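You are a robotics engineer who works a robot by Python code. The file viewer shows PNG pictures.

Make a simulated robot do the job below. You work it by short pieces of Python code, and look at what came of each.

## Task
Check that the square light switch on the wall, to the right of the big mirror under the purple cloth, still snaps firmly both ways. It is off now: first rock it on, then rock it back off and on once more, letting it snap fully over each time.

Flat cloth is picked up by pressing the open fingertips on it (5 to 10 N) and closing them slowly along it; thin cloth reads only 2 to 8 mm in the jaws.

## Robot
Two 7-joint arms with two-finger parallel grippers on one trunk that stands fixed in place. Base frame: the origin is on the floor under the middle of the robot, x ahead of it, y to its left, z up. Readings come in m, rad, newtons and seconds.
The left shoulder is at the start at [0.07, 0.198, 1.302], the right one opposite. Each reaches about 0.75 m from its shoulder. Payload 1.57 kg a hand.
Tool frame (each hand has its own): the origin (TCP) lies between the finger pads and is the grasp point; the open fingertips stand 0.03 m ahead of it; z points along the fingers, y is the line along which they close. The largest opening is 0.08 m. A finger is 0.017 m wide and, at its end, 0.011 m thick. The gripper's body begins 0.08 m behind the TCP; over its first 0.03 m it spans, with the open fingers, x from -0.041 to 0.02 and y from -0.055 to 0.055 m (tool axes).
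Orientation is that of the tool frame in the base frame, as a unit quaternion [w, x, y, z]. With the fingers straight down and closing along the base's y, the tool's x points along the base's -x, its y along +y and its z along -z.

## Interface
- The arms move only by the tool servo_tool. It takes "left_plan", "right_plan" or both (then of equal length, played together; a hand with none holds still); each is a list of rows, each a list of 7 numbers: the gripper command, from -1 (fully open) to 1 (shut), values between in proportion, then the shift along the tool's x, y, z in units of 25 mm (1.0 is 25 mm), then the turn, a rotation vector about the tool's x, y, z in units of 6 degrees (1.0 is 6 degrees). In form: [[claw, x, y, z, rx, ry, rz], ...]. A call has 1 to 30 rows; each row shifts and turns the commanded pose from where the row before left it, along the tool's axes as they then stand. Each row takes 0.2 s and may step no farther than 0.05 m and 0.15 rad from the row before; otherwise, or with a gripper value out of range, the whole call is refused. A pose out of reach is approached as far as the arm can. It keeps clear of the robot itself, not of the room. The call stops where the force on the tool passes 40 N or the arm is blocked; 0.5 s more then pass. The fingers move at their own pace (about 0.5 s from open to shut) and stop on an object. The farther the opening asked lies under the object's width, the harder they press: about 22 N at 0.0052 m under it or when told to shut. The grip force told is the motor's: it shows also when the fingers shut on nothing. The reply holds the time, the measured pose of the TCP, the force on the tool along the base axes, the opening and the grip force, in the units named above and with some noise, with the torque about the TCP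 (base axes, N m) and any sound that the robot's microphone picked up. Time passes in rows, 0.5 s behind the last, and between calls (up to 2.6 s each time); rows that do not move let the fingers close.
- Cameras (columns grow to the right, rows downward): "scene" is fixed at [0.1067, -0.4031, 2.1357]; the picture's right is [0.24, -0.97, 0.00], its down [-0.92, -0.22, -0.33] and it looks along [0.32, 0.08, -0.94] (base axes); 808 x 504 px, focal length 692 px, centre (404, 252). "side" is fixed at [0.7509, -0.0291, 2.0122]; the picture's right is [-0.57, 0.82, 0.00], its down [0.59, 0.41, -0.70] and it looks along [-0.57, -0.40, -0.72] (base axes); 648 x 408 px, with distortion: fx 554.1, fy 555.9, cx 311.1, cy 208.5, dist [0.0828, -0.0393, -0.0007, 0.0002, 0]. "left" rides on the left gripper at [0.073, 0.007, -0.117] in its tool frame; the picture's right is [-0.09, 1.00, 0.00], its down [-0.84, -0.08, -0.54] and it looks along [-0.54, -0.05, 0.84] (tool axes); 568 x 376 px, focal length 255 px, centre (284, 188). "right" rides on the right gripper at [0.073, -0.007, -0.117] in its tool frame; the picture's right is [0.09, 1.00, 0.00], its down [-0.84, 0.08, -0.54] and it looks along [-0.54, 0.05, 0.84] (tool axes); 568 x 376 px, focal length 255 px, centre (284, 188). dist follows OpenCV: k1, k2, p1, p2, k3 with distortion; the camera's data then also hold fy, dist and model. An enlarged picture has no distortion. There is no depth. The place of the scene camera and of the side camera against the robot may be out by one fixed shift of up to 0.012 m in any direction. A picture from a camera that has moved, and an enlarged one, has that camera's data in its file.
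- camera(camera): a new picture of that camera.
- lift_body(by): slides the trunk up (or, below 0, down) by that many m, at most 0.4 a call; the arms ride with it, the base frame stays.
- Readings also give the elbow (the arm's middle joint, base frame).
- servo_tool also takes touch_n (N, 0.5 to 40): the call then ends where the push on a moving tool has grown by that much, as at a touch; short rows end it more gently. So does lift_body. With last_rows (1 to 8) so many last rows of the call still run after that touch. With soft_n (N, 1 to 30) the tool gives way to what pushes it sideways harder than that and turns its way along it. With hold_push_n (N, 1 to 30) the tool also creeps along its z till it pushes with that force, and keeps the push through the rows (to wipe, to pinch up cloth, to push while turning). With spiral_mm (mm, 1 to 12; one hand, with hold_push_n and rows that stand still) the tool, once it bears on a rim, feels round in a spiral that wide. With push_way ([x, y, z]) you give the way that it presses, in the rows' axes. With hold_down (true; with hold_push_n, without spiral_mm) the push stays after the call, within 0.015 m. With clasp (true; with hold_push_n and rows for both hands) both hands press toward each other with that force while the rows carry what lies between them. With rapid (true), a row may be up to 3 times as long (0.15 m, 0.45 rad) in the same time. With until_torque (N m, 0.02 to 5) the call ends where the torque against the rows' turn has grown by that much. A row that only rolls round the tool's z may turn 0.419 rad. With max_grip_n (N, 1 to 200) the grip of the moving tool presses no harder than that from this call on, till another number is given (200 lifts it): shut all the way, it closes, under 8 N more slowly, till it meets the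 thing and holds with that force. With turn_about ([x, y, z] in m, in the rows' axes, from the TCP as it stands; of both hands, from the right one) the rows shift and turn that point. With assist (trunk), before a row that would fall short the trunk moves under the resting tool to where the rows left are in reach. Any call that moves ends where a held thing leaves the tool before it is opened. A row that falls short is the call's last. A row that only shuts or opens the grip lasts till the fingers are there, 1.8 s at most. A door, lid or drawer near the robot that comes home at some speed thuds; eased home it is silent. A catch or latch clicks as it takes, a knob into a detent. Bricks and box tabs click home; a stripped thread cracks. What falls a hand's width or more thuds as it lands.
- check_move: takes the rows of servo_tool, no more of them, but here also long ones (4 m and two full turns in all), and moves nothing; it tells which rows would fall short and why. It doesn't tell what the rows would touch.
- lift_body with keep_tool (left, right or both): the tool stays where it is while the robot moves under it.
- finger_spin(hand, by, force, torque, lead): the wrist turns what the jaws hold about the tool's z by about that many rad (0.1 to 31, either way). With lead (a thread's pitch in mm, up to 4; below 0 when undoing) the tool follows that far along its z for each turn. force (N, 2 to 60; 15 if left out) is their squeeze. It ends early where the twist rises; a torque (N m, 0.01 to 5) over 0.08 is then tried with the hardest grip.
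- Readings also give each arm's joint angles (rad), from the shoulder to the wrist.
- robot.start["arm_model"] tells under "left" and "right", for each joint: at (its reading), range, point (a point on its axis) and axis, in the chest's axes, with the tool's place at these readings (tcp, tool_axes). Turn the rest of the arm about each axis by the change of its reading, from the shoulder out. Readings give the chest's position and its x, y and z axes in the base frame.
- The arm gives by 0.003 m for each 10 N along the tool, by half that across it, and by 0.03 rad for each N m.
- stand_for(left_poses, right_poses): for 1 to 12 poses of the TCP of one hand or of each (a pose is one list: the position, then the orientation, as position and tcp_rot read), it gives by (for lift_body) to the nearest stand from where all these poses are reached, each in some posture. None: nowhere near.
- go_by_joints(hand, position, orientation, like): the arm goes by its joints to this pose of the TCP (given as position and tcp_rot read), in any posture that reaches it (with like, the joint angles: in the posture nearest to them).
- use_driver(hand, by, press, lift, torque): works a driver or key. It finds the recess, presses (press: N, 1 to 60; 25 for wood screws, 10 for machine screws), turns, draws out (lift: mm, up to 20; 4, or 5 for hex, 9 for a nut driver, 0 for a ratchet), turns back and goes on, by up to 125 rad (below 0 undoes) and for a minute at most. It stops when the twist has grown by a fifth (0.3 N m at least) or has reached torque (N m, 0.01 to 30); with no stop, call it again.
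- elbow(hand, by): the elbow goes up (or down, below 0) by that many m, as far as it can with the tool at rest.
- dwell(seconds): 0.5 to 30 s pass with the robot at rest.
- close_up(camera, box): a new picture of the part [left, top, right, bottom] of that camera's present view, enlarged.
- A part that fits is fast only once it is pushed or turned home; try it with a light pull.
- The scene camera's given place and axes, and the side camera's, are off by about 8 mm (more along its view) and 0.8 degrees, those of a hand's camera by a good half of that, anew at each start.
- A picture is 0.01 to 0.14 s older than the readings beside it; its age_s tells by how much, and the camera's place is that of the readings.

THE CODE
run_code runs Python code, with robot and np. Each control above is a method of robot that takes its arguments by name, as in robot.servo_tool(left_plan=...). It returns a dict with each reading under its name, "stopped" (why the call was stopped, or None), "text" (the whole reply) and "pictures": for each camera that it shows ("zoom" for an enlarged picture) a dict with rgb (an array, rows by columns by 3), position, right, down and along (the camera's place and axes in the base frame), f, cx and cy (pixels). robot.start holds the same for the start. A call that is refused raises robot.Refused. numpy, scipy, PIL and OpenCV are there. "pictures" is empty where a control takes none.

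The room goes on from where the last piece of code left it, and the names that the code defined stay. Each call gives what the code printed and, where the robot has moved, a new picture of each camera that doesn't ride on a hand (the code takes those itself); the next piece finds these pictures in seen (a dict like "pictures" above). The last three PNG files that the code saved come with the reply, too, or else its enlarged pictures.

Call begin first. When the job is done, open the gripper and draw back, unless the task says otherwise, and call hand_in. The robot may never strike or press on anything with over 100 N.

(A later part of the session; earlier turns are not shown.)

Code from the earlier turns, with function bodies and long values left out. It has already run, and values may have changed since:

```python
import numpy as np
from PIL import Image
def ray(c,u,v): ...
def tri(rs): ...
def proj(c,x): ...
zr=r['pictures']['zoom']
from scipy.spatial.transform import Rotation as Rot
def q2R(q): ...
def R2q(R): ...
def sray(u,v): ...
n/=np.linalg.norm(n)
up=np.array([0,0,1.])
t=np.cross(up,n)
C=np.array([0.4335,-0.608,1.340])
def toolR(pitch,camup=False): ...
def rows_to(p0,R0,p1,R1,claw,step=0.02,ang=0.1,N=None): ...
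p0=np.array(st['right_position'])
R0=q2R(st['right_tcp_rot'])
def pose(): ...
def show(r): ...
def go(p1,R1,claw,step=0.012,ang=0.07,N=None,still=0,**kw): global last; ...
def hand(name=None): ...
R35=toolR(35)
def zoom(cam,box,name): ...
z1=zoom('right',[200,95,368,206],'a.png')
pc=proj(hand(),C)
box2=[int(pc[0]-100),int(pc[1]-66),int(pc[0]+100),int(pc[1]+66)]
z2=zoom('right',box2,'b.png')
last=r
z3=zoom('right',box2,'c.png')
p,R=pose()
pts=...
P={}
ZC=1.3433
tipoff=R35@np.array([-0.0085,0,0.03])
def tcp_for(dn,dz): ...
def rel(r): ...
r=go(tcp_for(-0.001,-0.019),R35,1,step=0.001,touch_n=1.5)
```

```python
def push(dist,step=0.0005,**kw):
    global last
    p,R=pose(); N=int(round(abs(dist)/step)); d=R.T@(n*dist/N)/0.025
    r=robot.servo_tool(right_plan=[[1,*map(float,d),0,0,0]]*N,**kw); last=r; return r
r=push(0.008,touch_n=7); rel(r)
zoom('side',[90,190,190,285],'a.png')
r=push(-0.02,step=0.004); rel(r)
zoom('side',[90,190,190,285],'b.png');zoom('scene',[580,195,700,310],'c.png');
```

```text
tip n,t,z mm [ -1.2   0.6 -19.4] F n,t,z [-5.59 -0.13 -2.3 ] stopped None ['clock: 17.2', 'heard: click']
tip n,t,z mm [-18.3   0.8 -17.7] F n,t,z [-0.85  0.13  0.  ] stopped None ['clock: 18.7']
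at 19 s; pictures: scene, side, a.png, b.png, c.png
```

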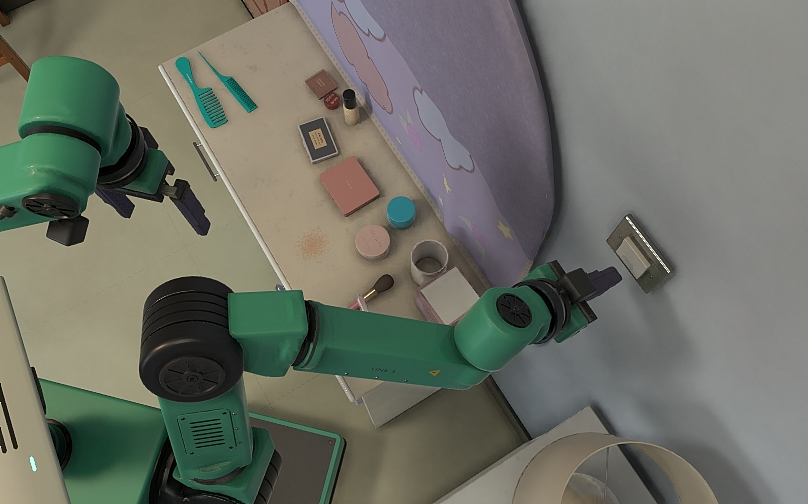

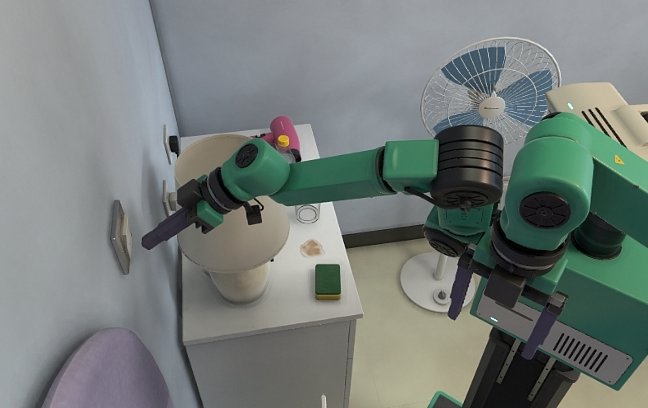

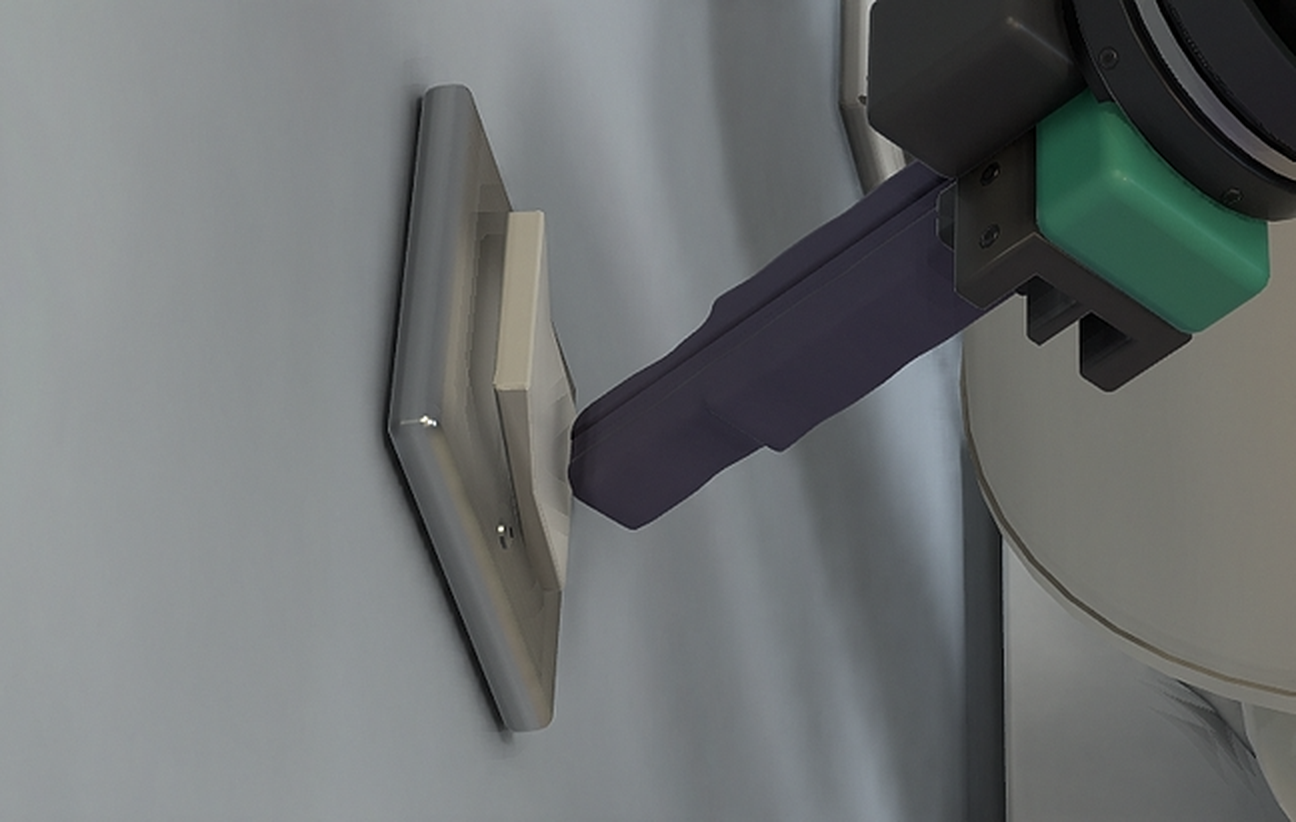

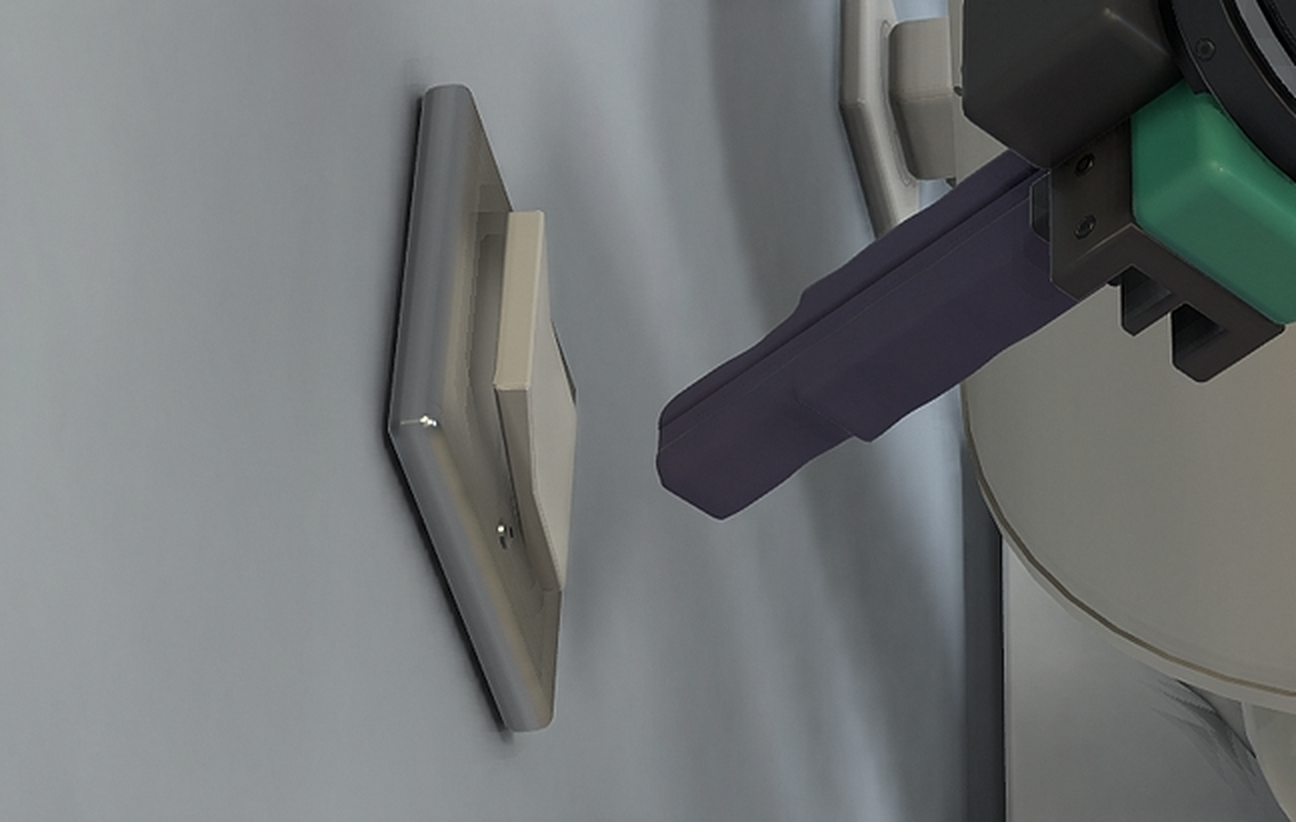

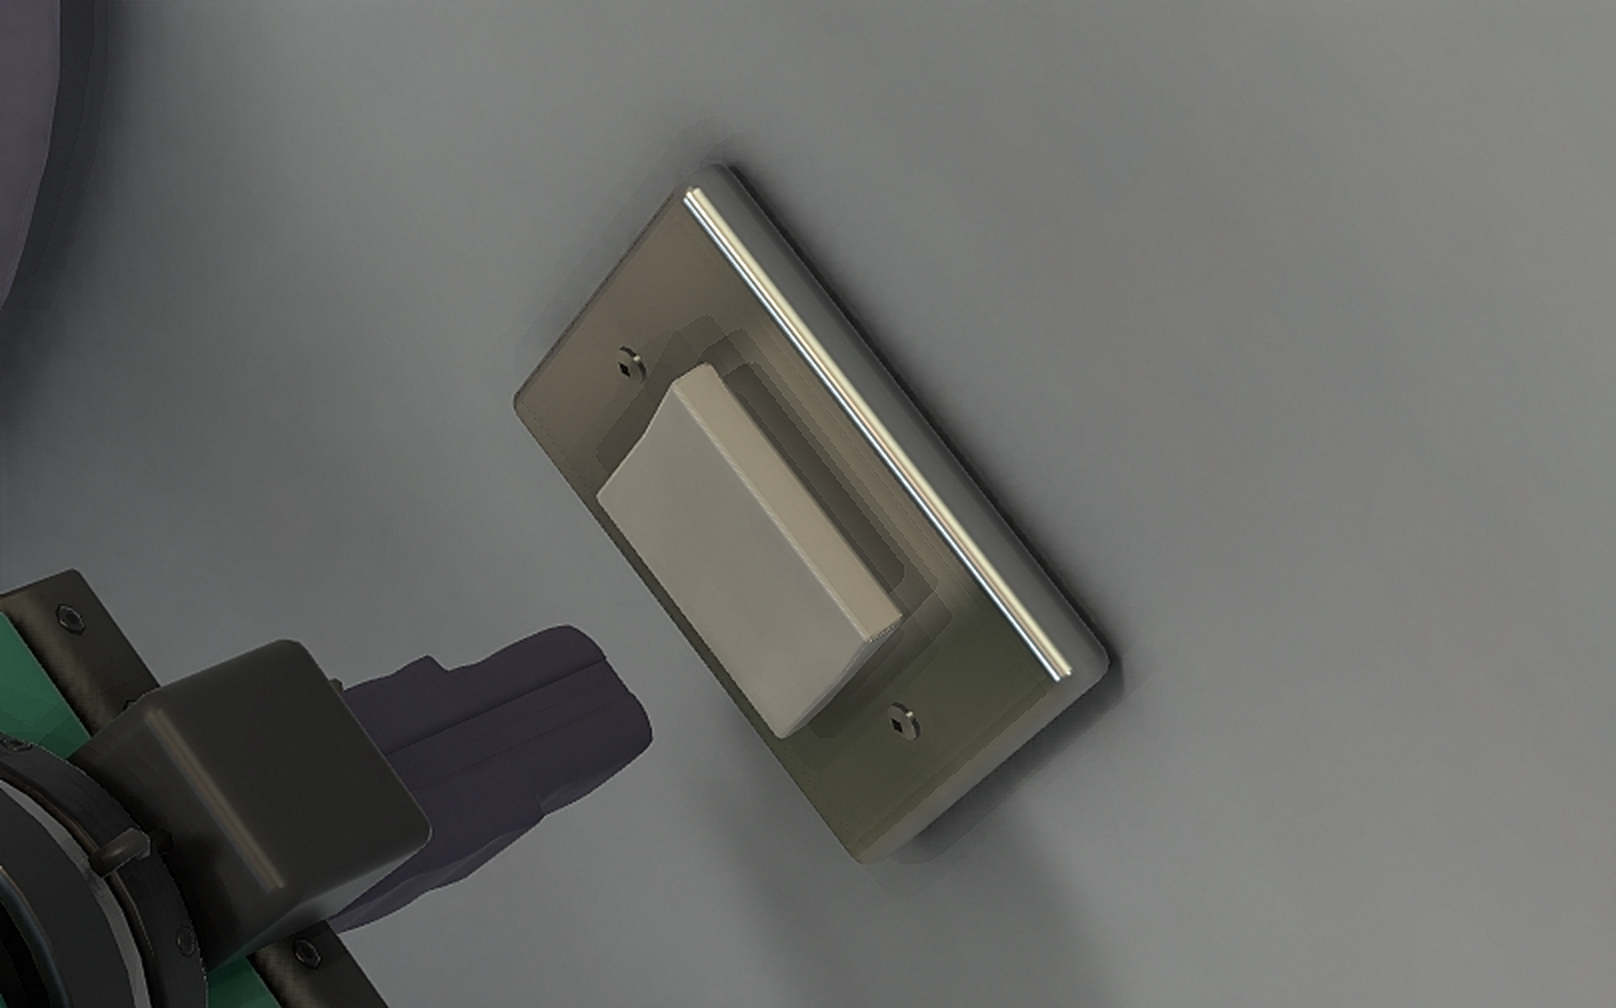

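```python
r=go(tcp_for(-0.020,0.020),R35,1,step=0.005,still=2); rel(r)
r=go(tcp_for(-0.003,0.020),R35,1,step=0.001,touch_n=1.5); rel(r)
zoom('side',[90,190,190,285],'a.png');zoom('scene',[580,195,700,310],'b.png');
```

```text
tip n,t,z mm [-20.8  -0.1  18.4] F n,t,z [-0.08  0.16  0.16] stopped None ['clock: 20.7']
tip n,t,z mm [-5.4 -0.6 19. ] F n,t,z [0.42 0.15 0.2 ] stopped stopped in row 18 (right hand): the force on the tool changed by as much as was asked; the commanded pose now lies on the row's line, as far along as the tool got ['clock: 24.9', 'heard: click', "stopped in row 18 (right hand): the force on the tool changed by as much as was asked; the commanded pose now lies on the row's line, as far along as the tool got"]
at 25 s; pictures: scene, side, a.png, b.png
```

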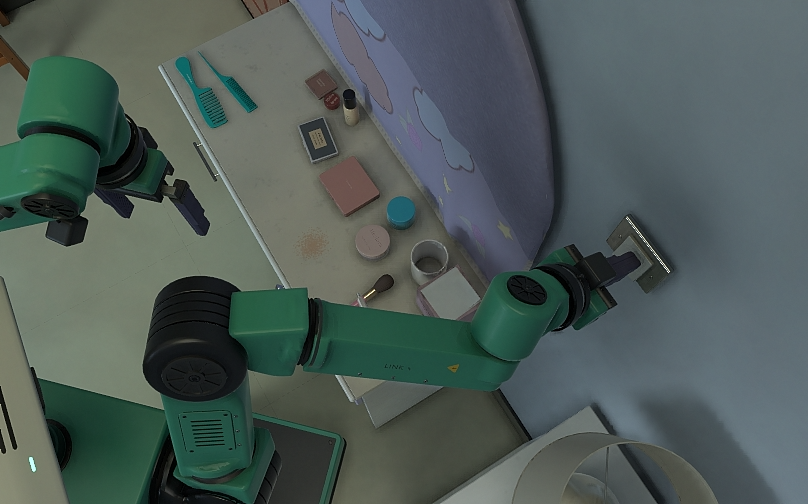

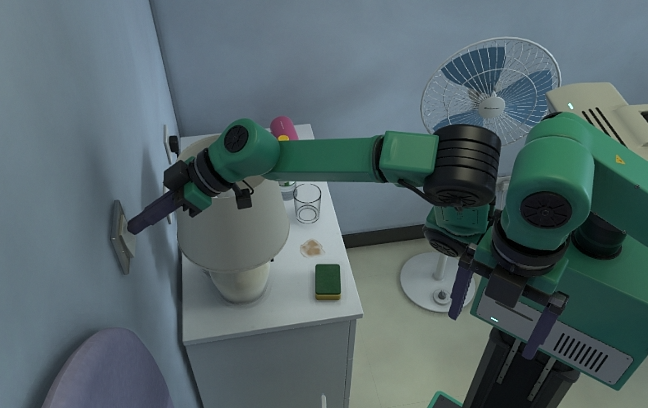

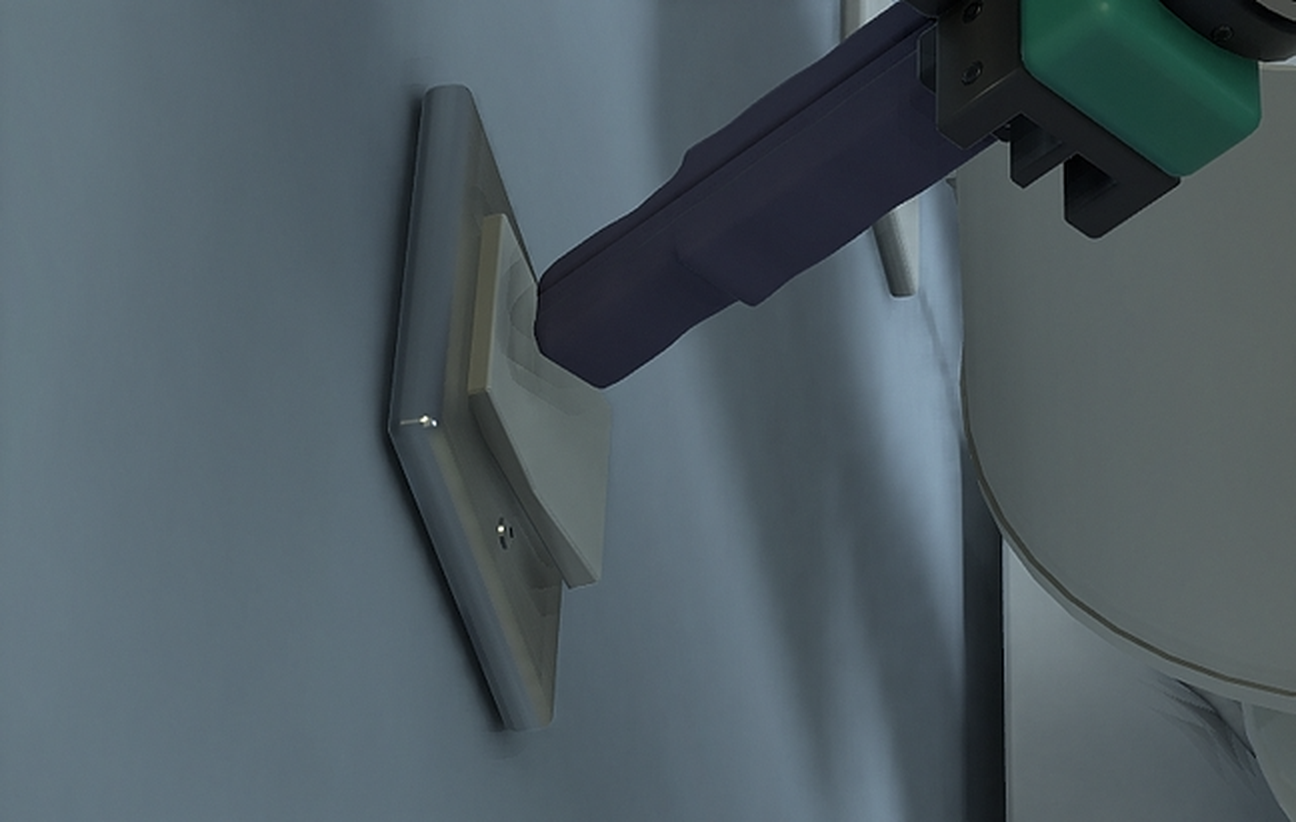

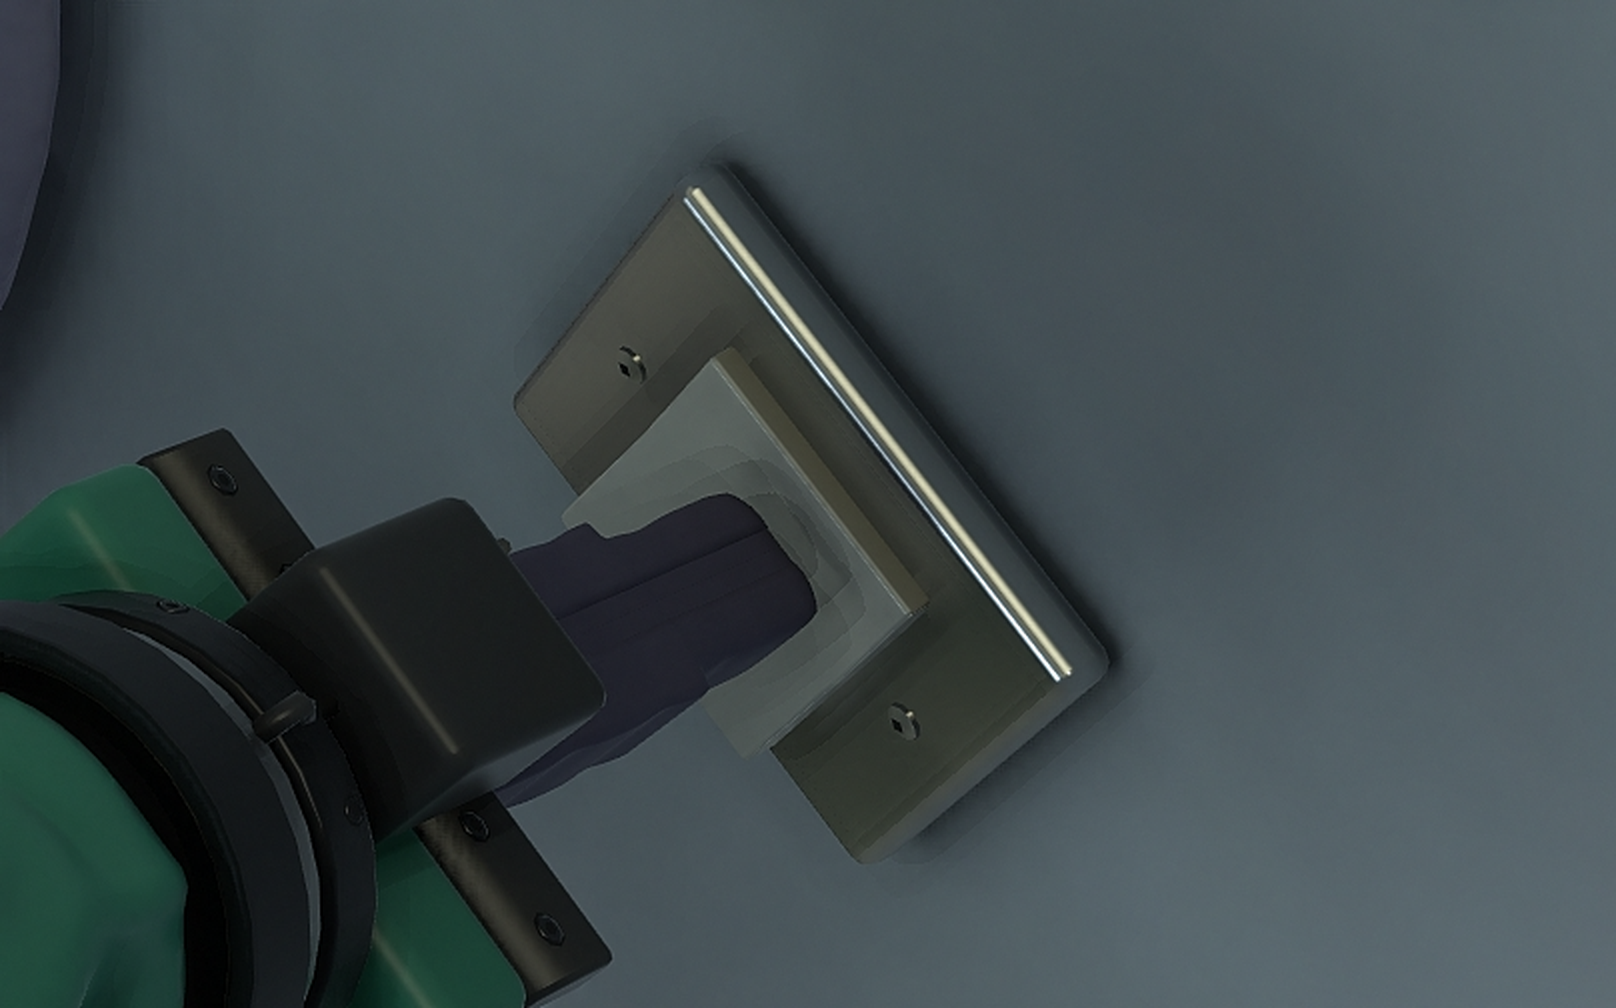

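```python
r=push(-0.016,step=0.004); rel(r)
r=go(tcp_for(-0.021,-0.019),R35,1,step=0.005,still=2); rel(r)
zoom('side',[90,190,190,285],'a.png')
r=go(tcp_for(-0.008,-0.019),R35,1,step=0.002,touch_n=4); rel(r)
r=push(0.009,touch_n=5); rel(r)
r=push(-0.024,step=0.004); rel(r)
zoom('side',[90,190,190,285],'b.png');zoom('scene',[580,195,700,310],'c.png');
```

```text
tip n,t,z mm [-20.1  -0.1  19.6] F n,t,z [ 0.71  0.01 -1.1 ] stopped None ['clock: 25.9']
tip n,t,z mm [-21.1   0.7 -20. ] F n,t,z [-0.15  0.22  0.18] stopped None ['clock: 28.0']
tip n,t,z mm [ -7.5   1.  -17.2] F n,t,z [-0.07 -0.07  0.2 ] stopped None ['clock: 29.8']
tip n,t,z mm [ -2.    1.1 -18. ] F n,t,z [-1.26 -1.   -0.1 ] stopped stopped in row 18 (right hand): the force on the tool changed by as much as was asked; the commanded pose now lies on the row's line, as far along as the tool got ['clock: 34.0', 'heard: click', "stopped in row 18 (right hand): the force on the tool changed by as much as was asked; the commanded pose now lies on the row's line, as far along as the tool got"]
tip n,t,z mm [-24.4   1.3 -16.1] F n,t,z [ 0.07 -0.07 -0.3 ] stopped None ['clock: 35.6']
at 36 s; pictures: scene, side, a.png, b.png, c.png
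```

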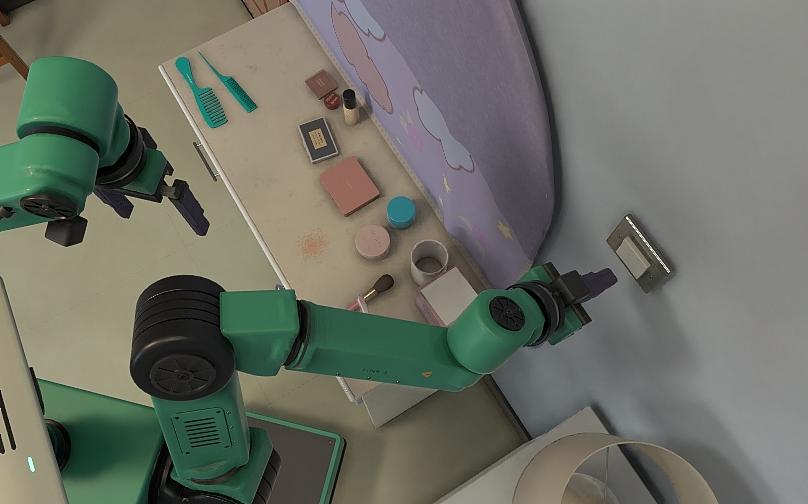

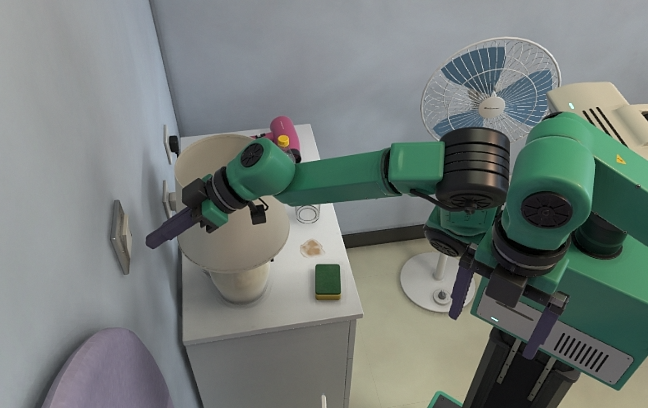

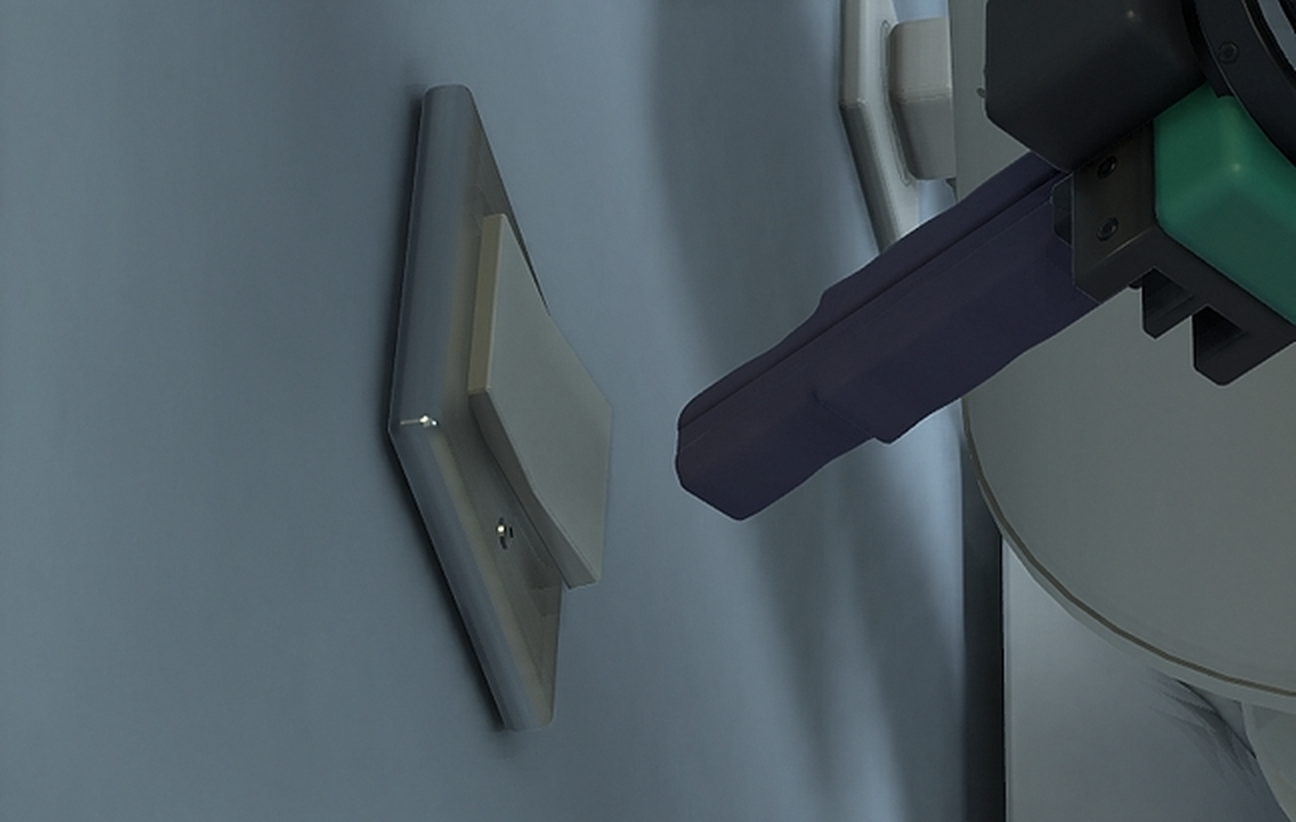

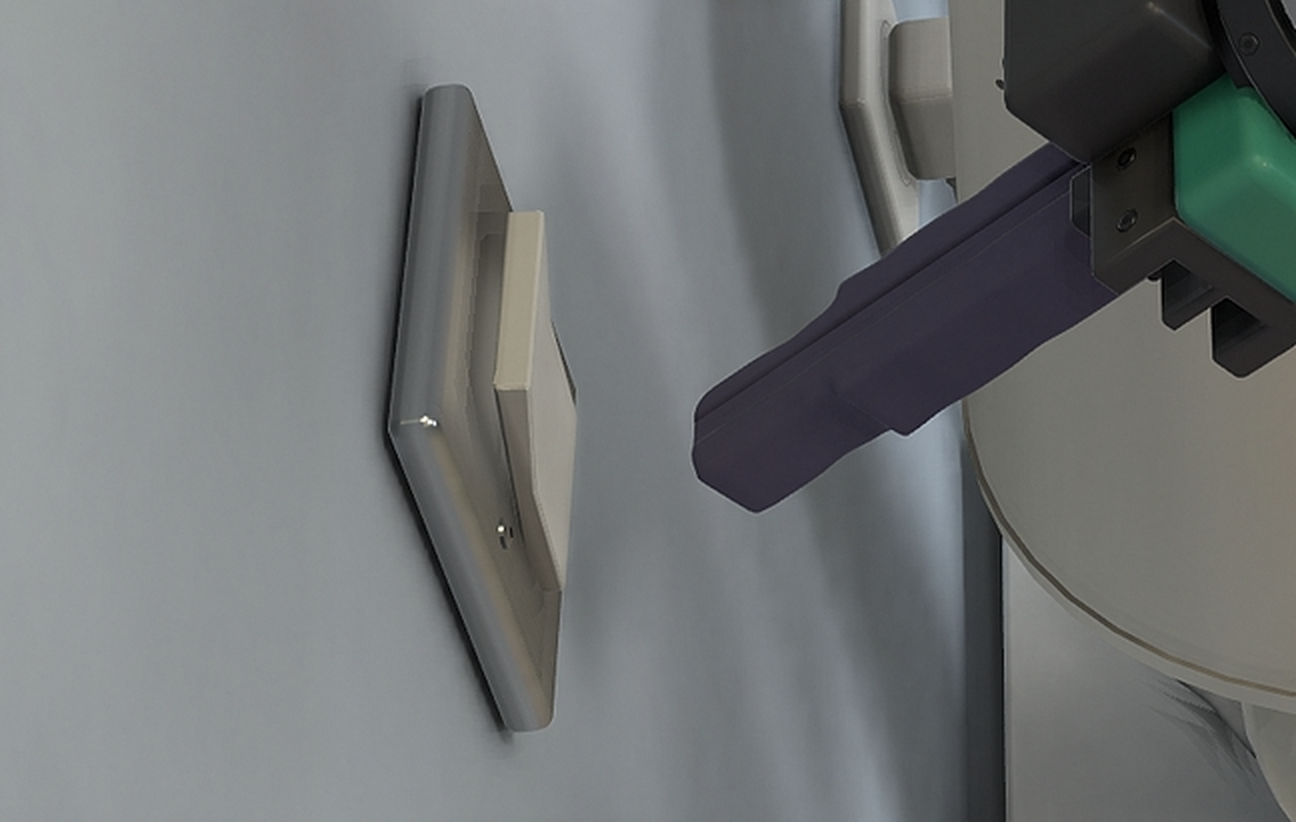

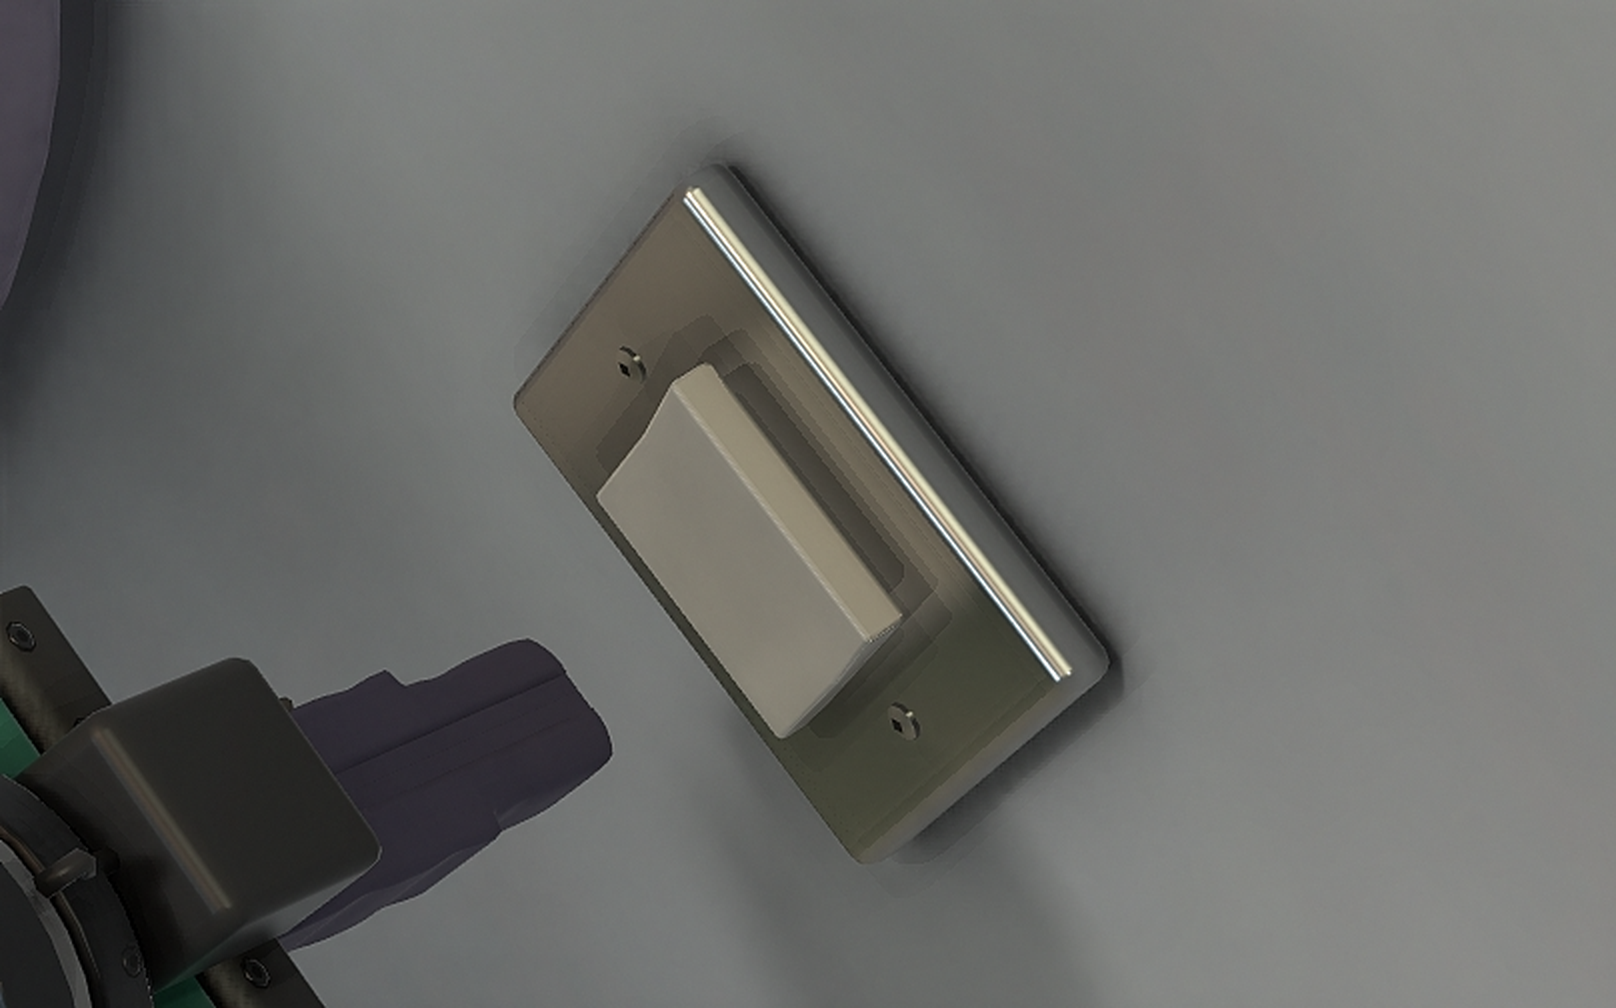

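```python
r=go(C-n*0.10+up*0.04,R35,1); rel(r)
p,R=pose()
rows=rows_to(p,R,p0,R0,-1,0.012,0.07)
ck=robot.check_move(right_plan=rows)['text']; print(ck)
if 'every row' not in ck:
    p1=p+(p0-p)*0.75; R1=R@Rot.from_rotvec(0.75*Rot.from_matrix(R.T@R0).as_rotvec()).as_matrix()
    rows=rows_to(p,R,p1,R1,-1,0.012,0.07); ck=robot.check_move(right_plan=rows)['text']; print(ck)
if 'every row' in ck:
    r=robot.servo_tool(right_plan=rows); last=r; show(r); rel(r)
r=robot.dwell(seconds=2); show(r); rel(r)
zoom('scene',[580,195,700,310],'a.png');
```

```text
tip n,t,z mm [-71.5  -1.4  24.6] F n,t,z [ 0.93 -0.91 -0.7 ] stopped None ['clock: 37.6']
every row is in reach
stopped None | p [0.3239, -0.4156, 1.4686] F [0.0, 0.0, 0.3] T [-0.03, -0.01, 0.0] w 0.08 elbow [0.1682, -0.2081, 1.5363]
tip n,t,z mm [-208.    62.4   95.3] F n,t,z [0.  0.  0.3] stopped None ['clock: 41.8']
stopped None | p [0.3243, -0.4156, 1.4684] F [-0.7, 0.5, 0.1] T [0.0, -0.01, 0.02] w 0.08 elbow [0.1682, -0.2081, 1.5363]
tip n,t,z mm [-207.7   62.7   95.1] F n,t,z [0.01 0.11 0.07] stopped None ['clock: 43.8']
at 44 s; pictures: scene, side, a.png
```

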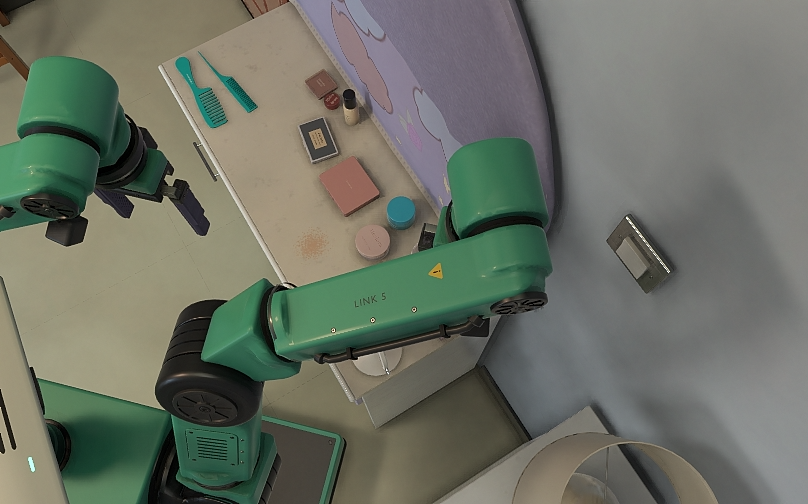

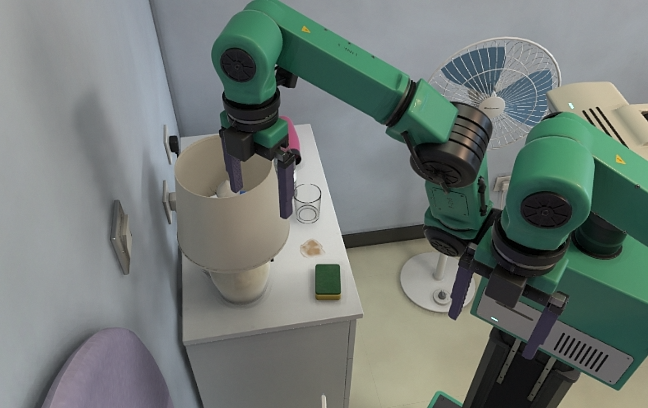

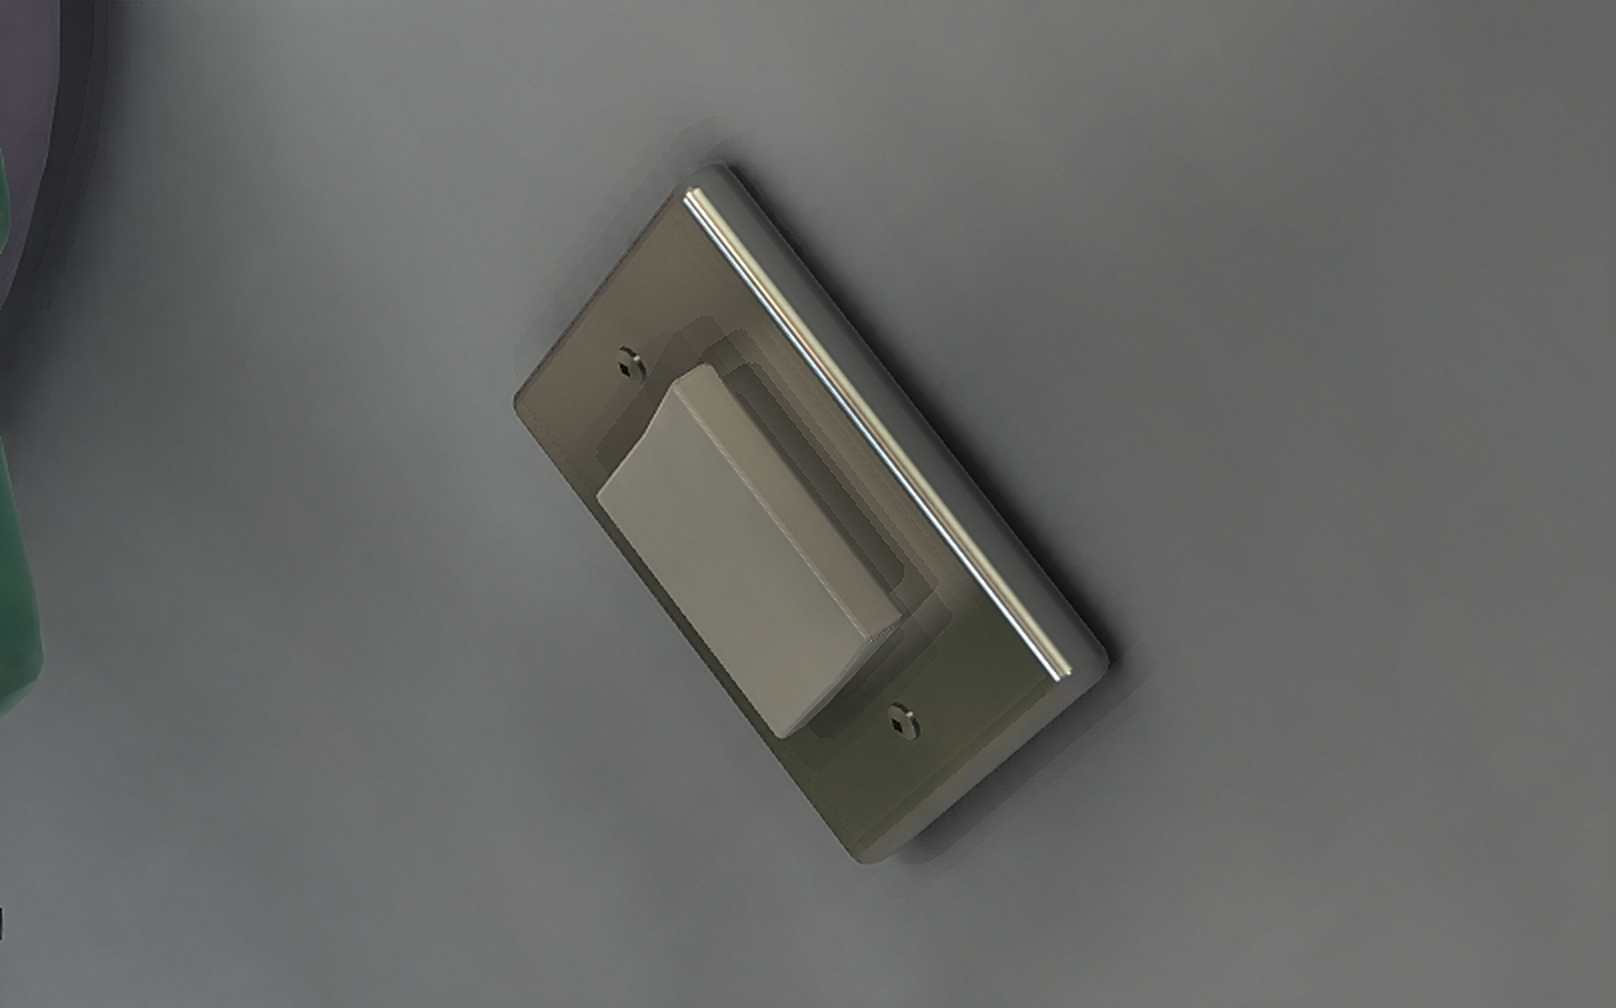

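Request:
hand_in()

```text
Handed in.
```

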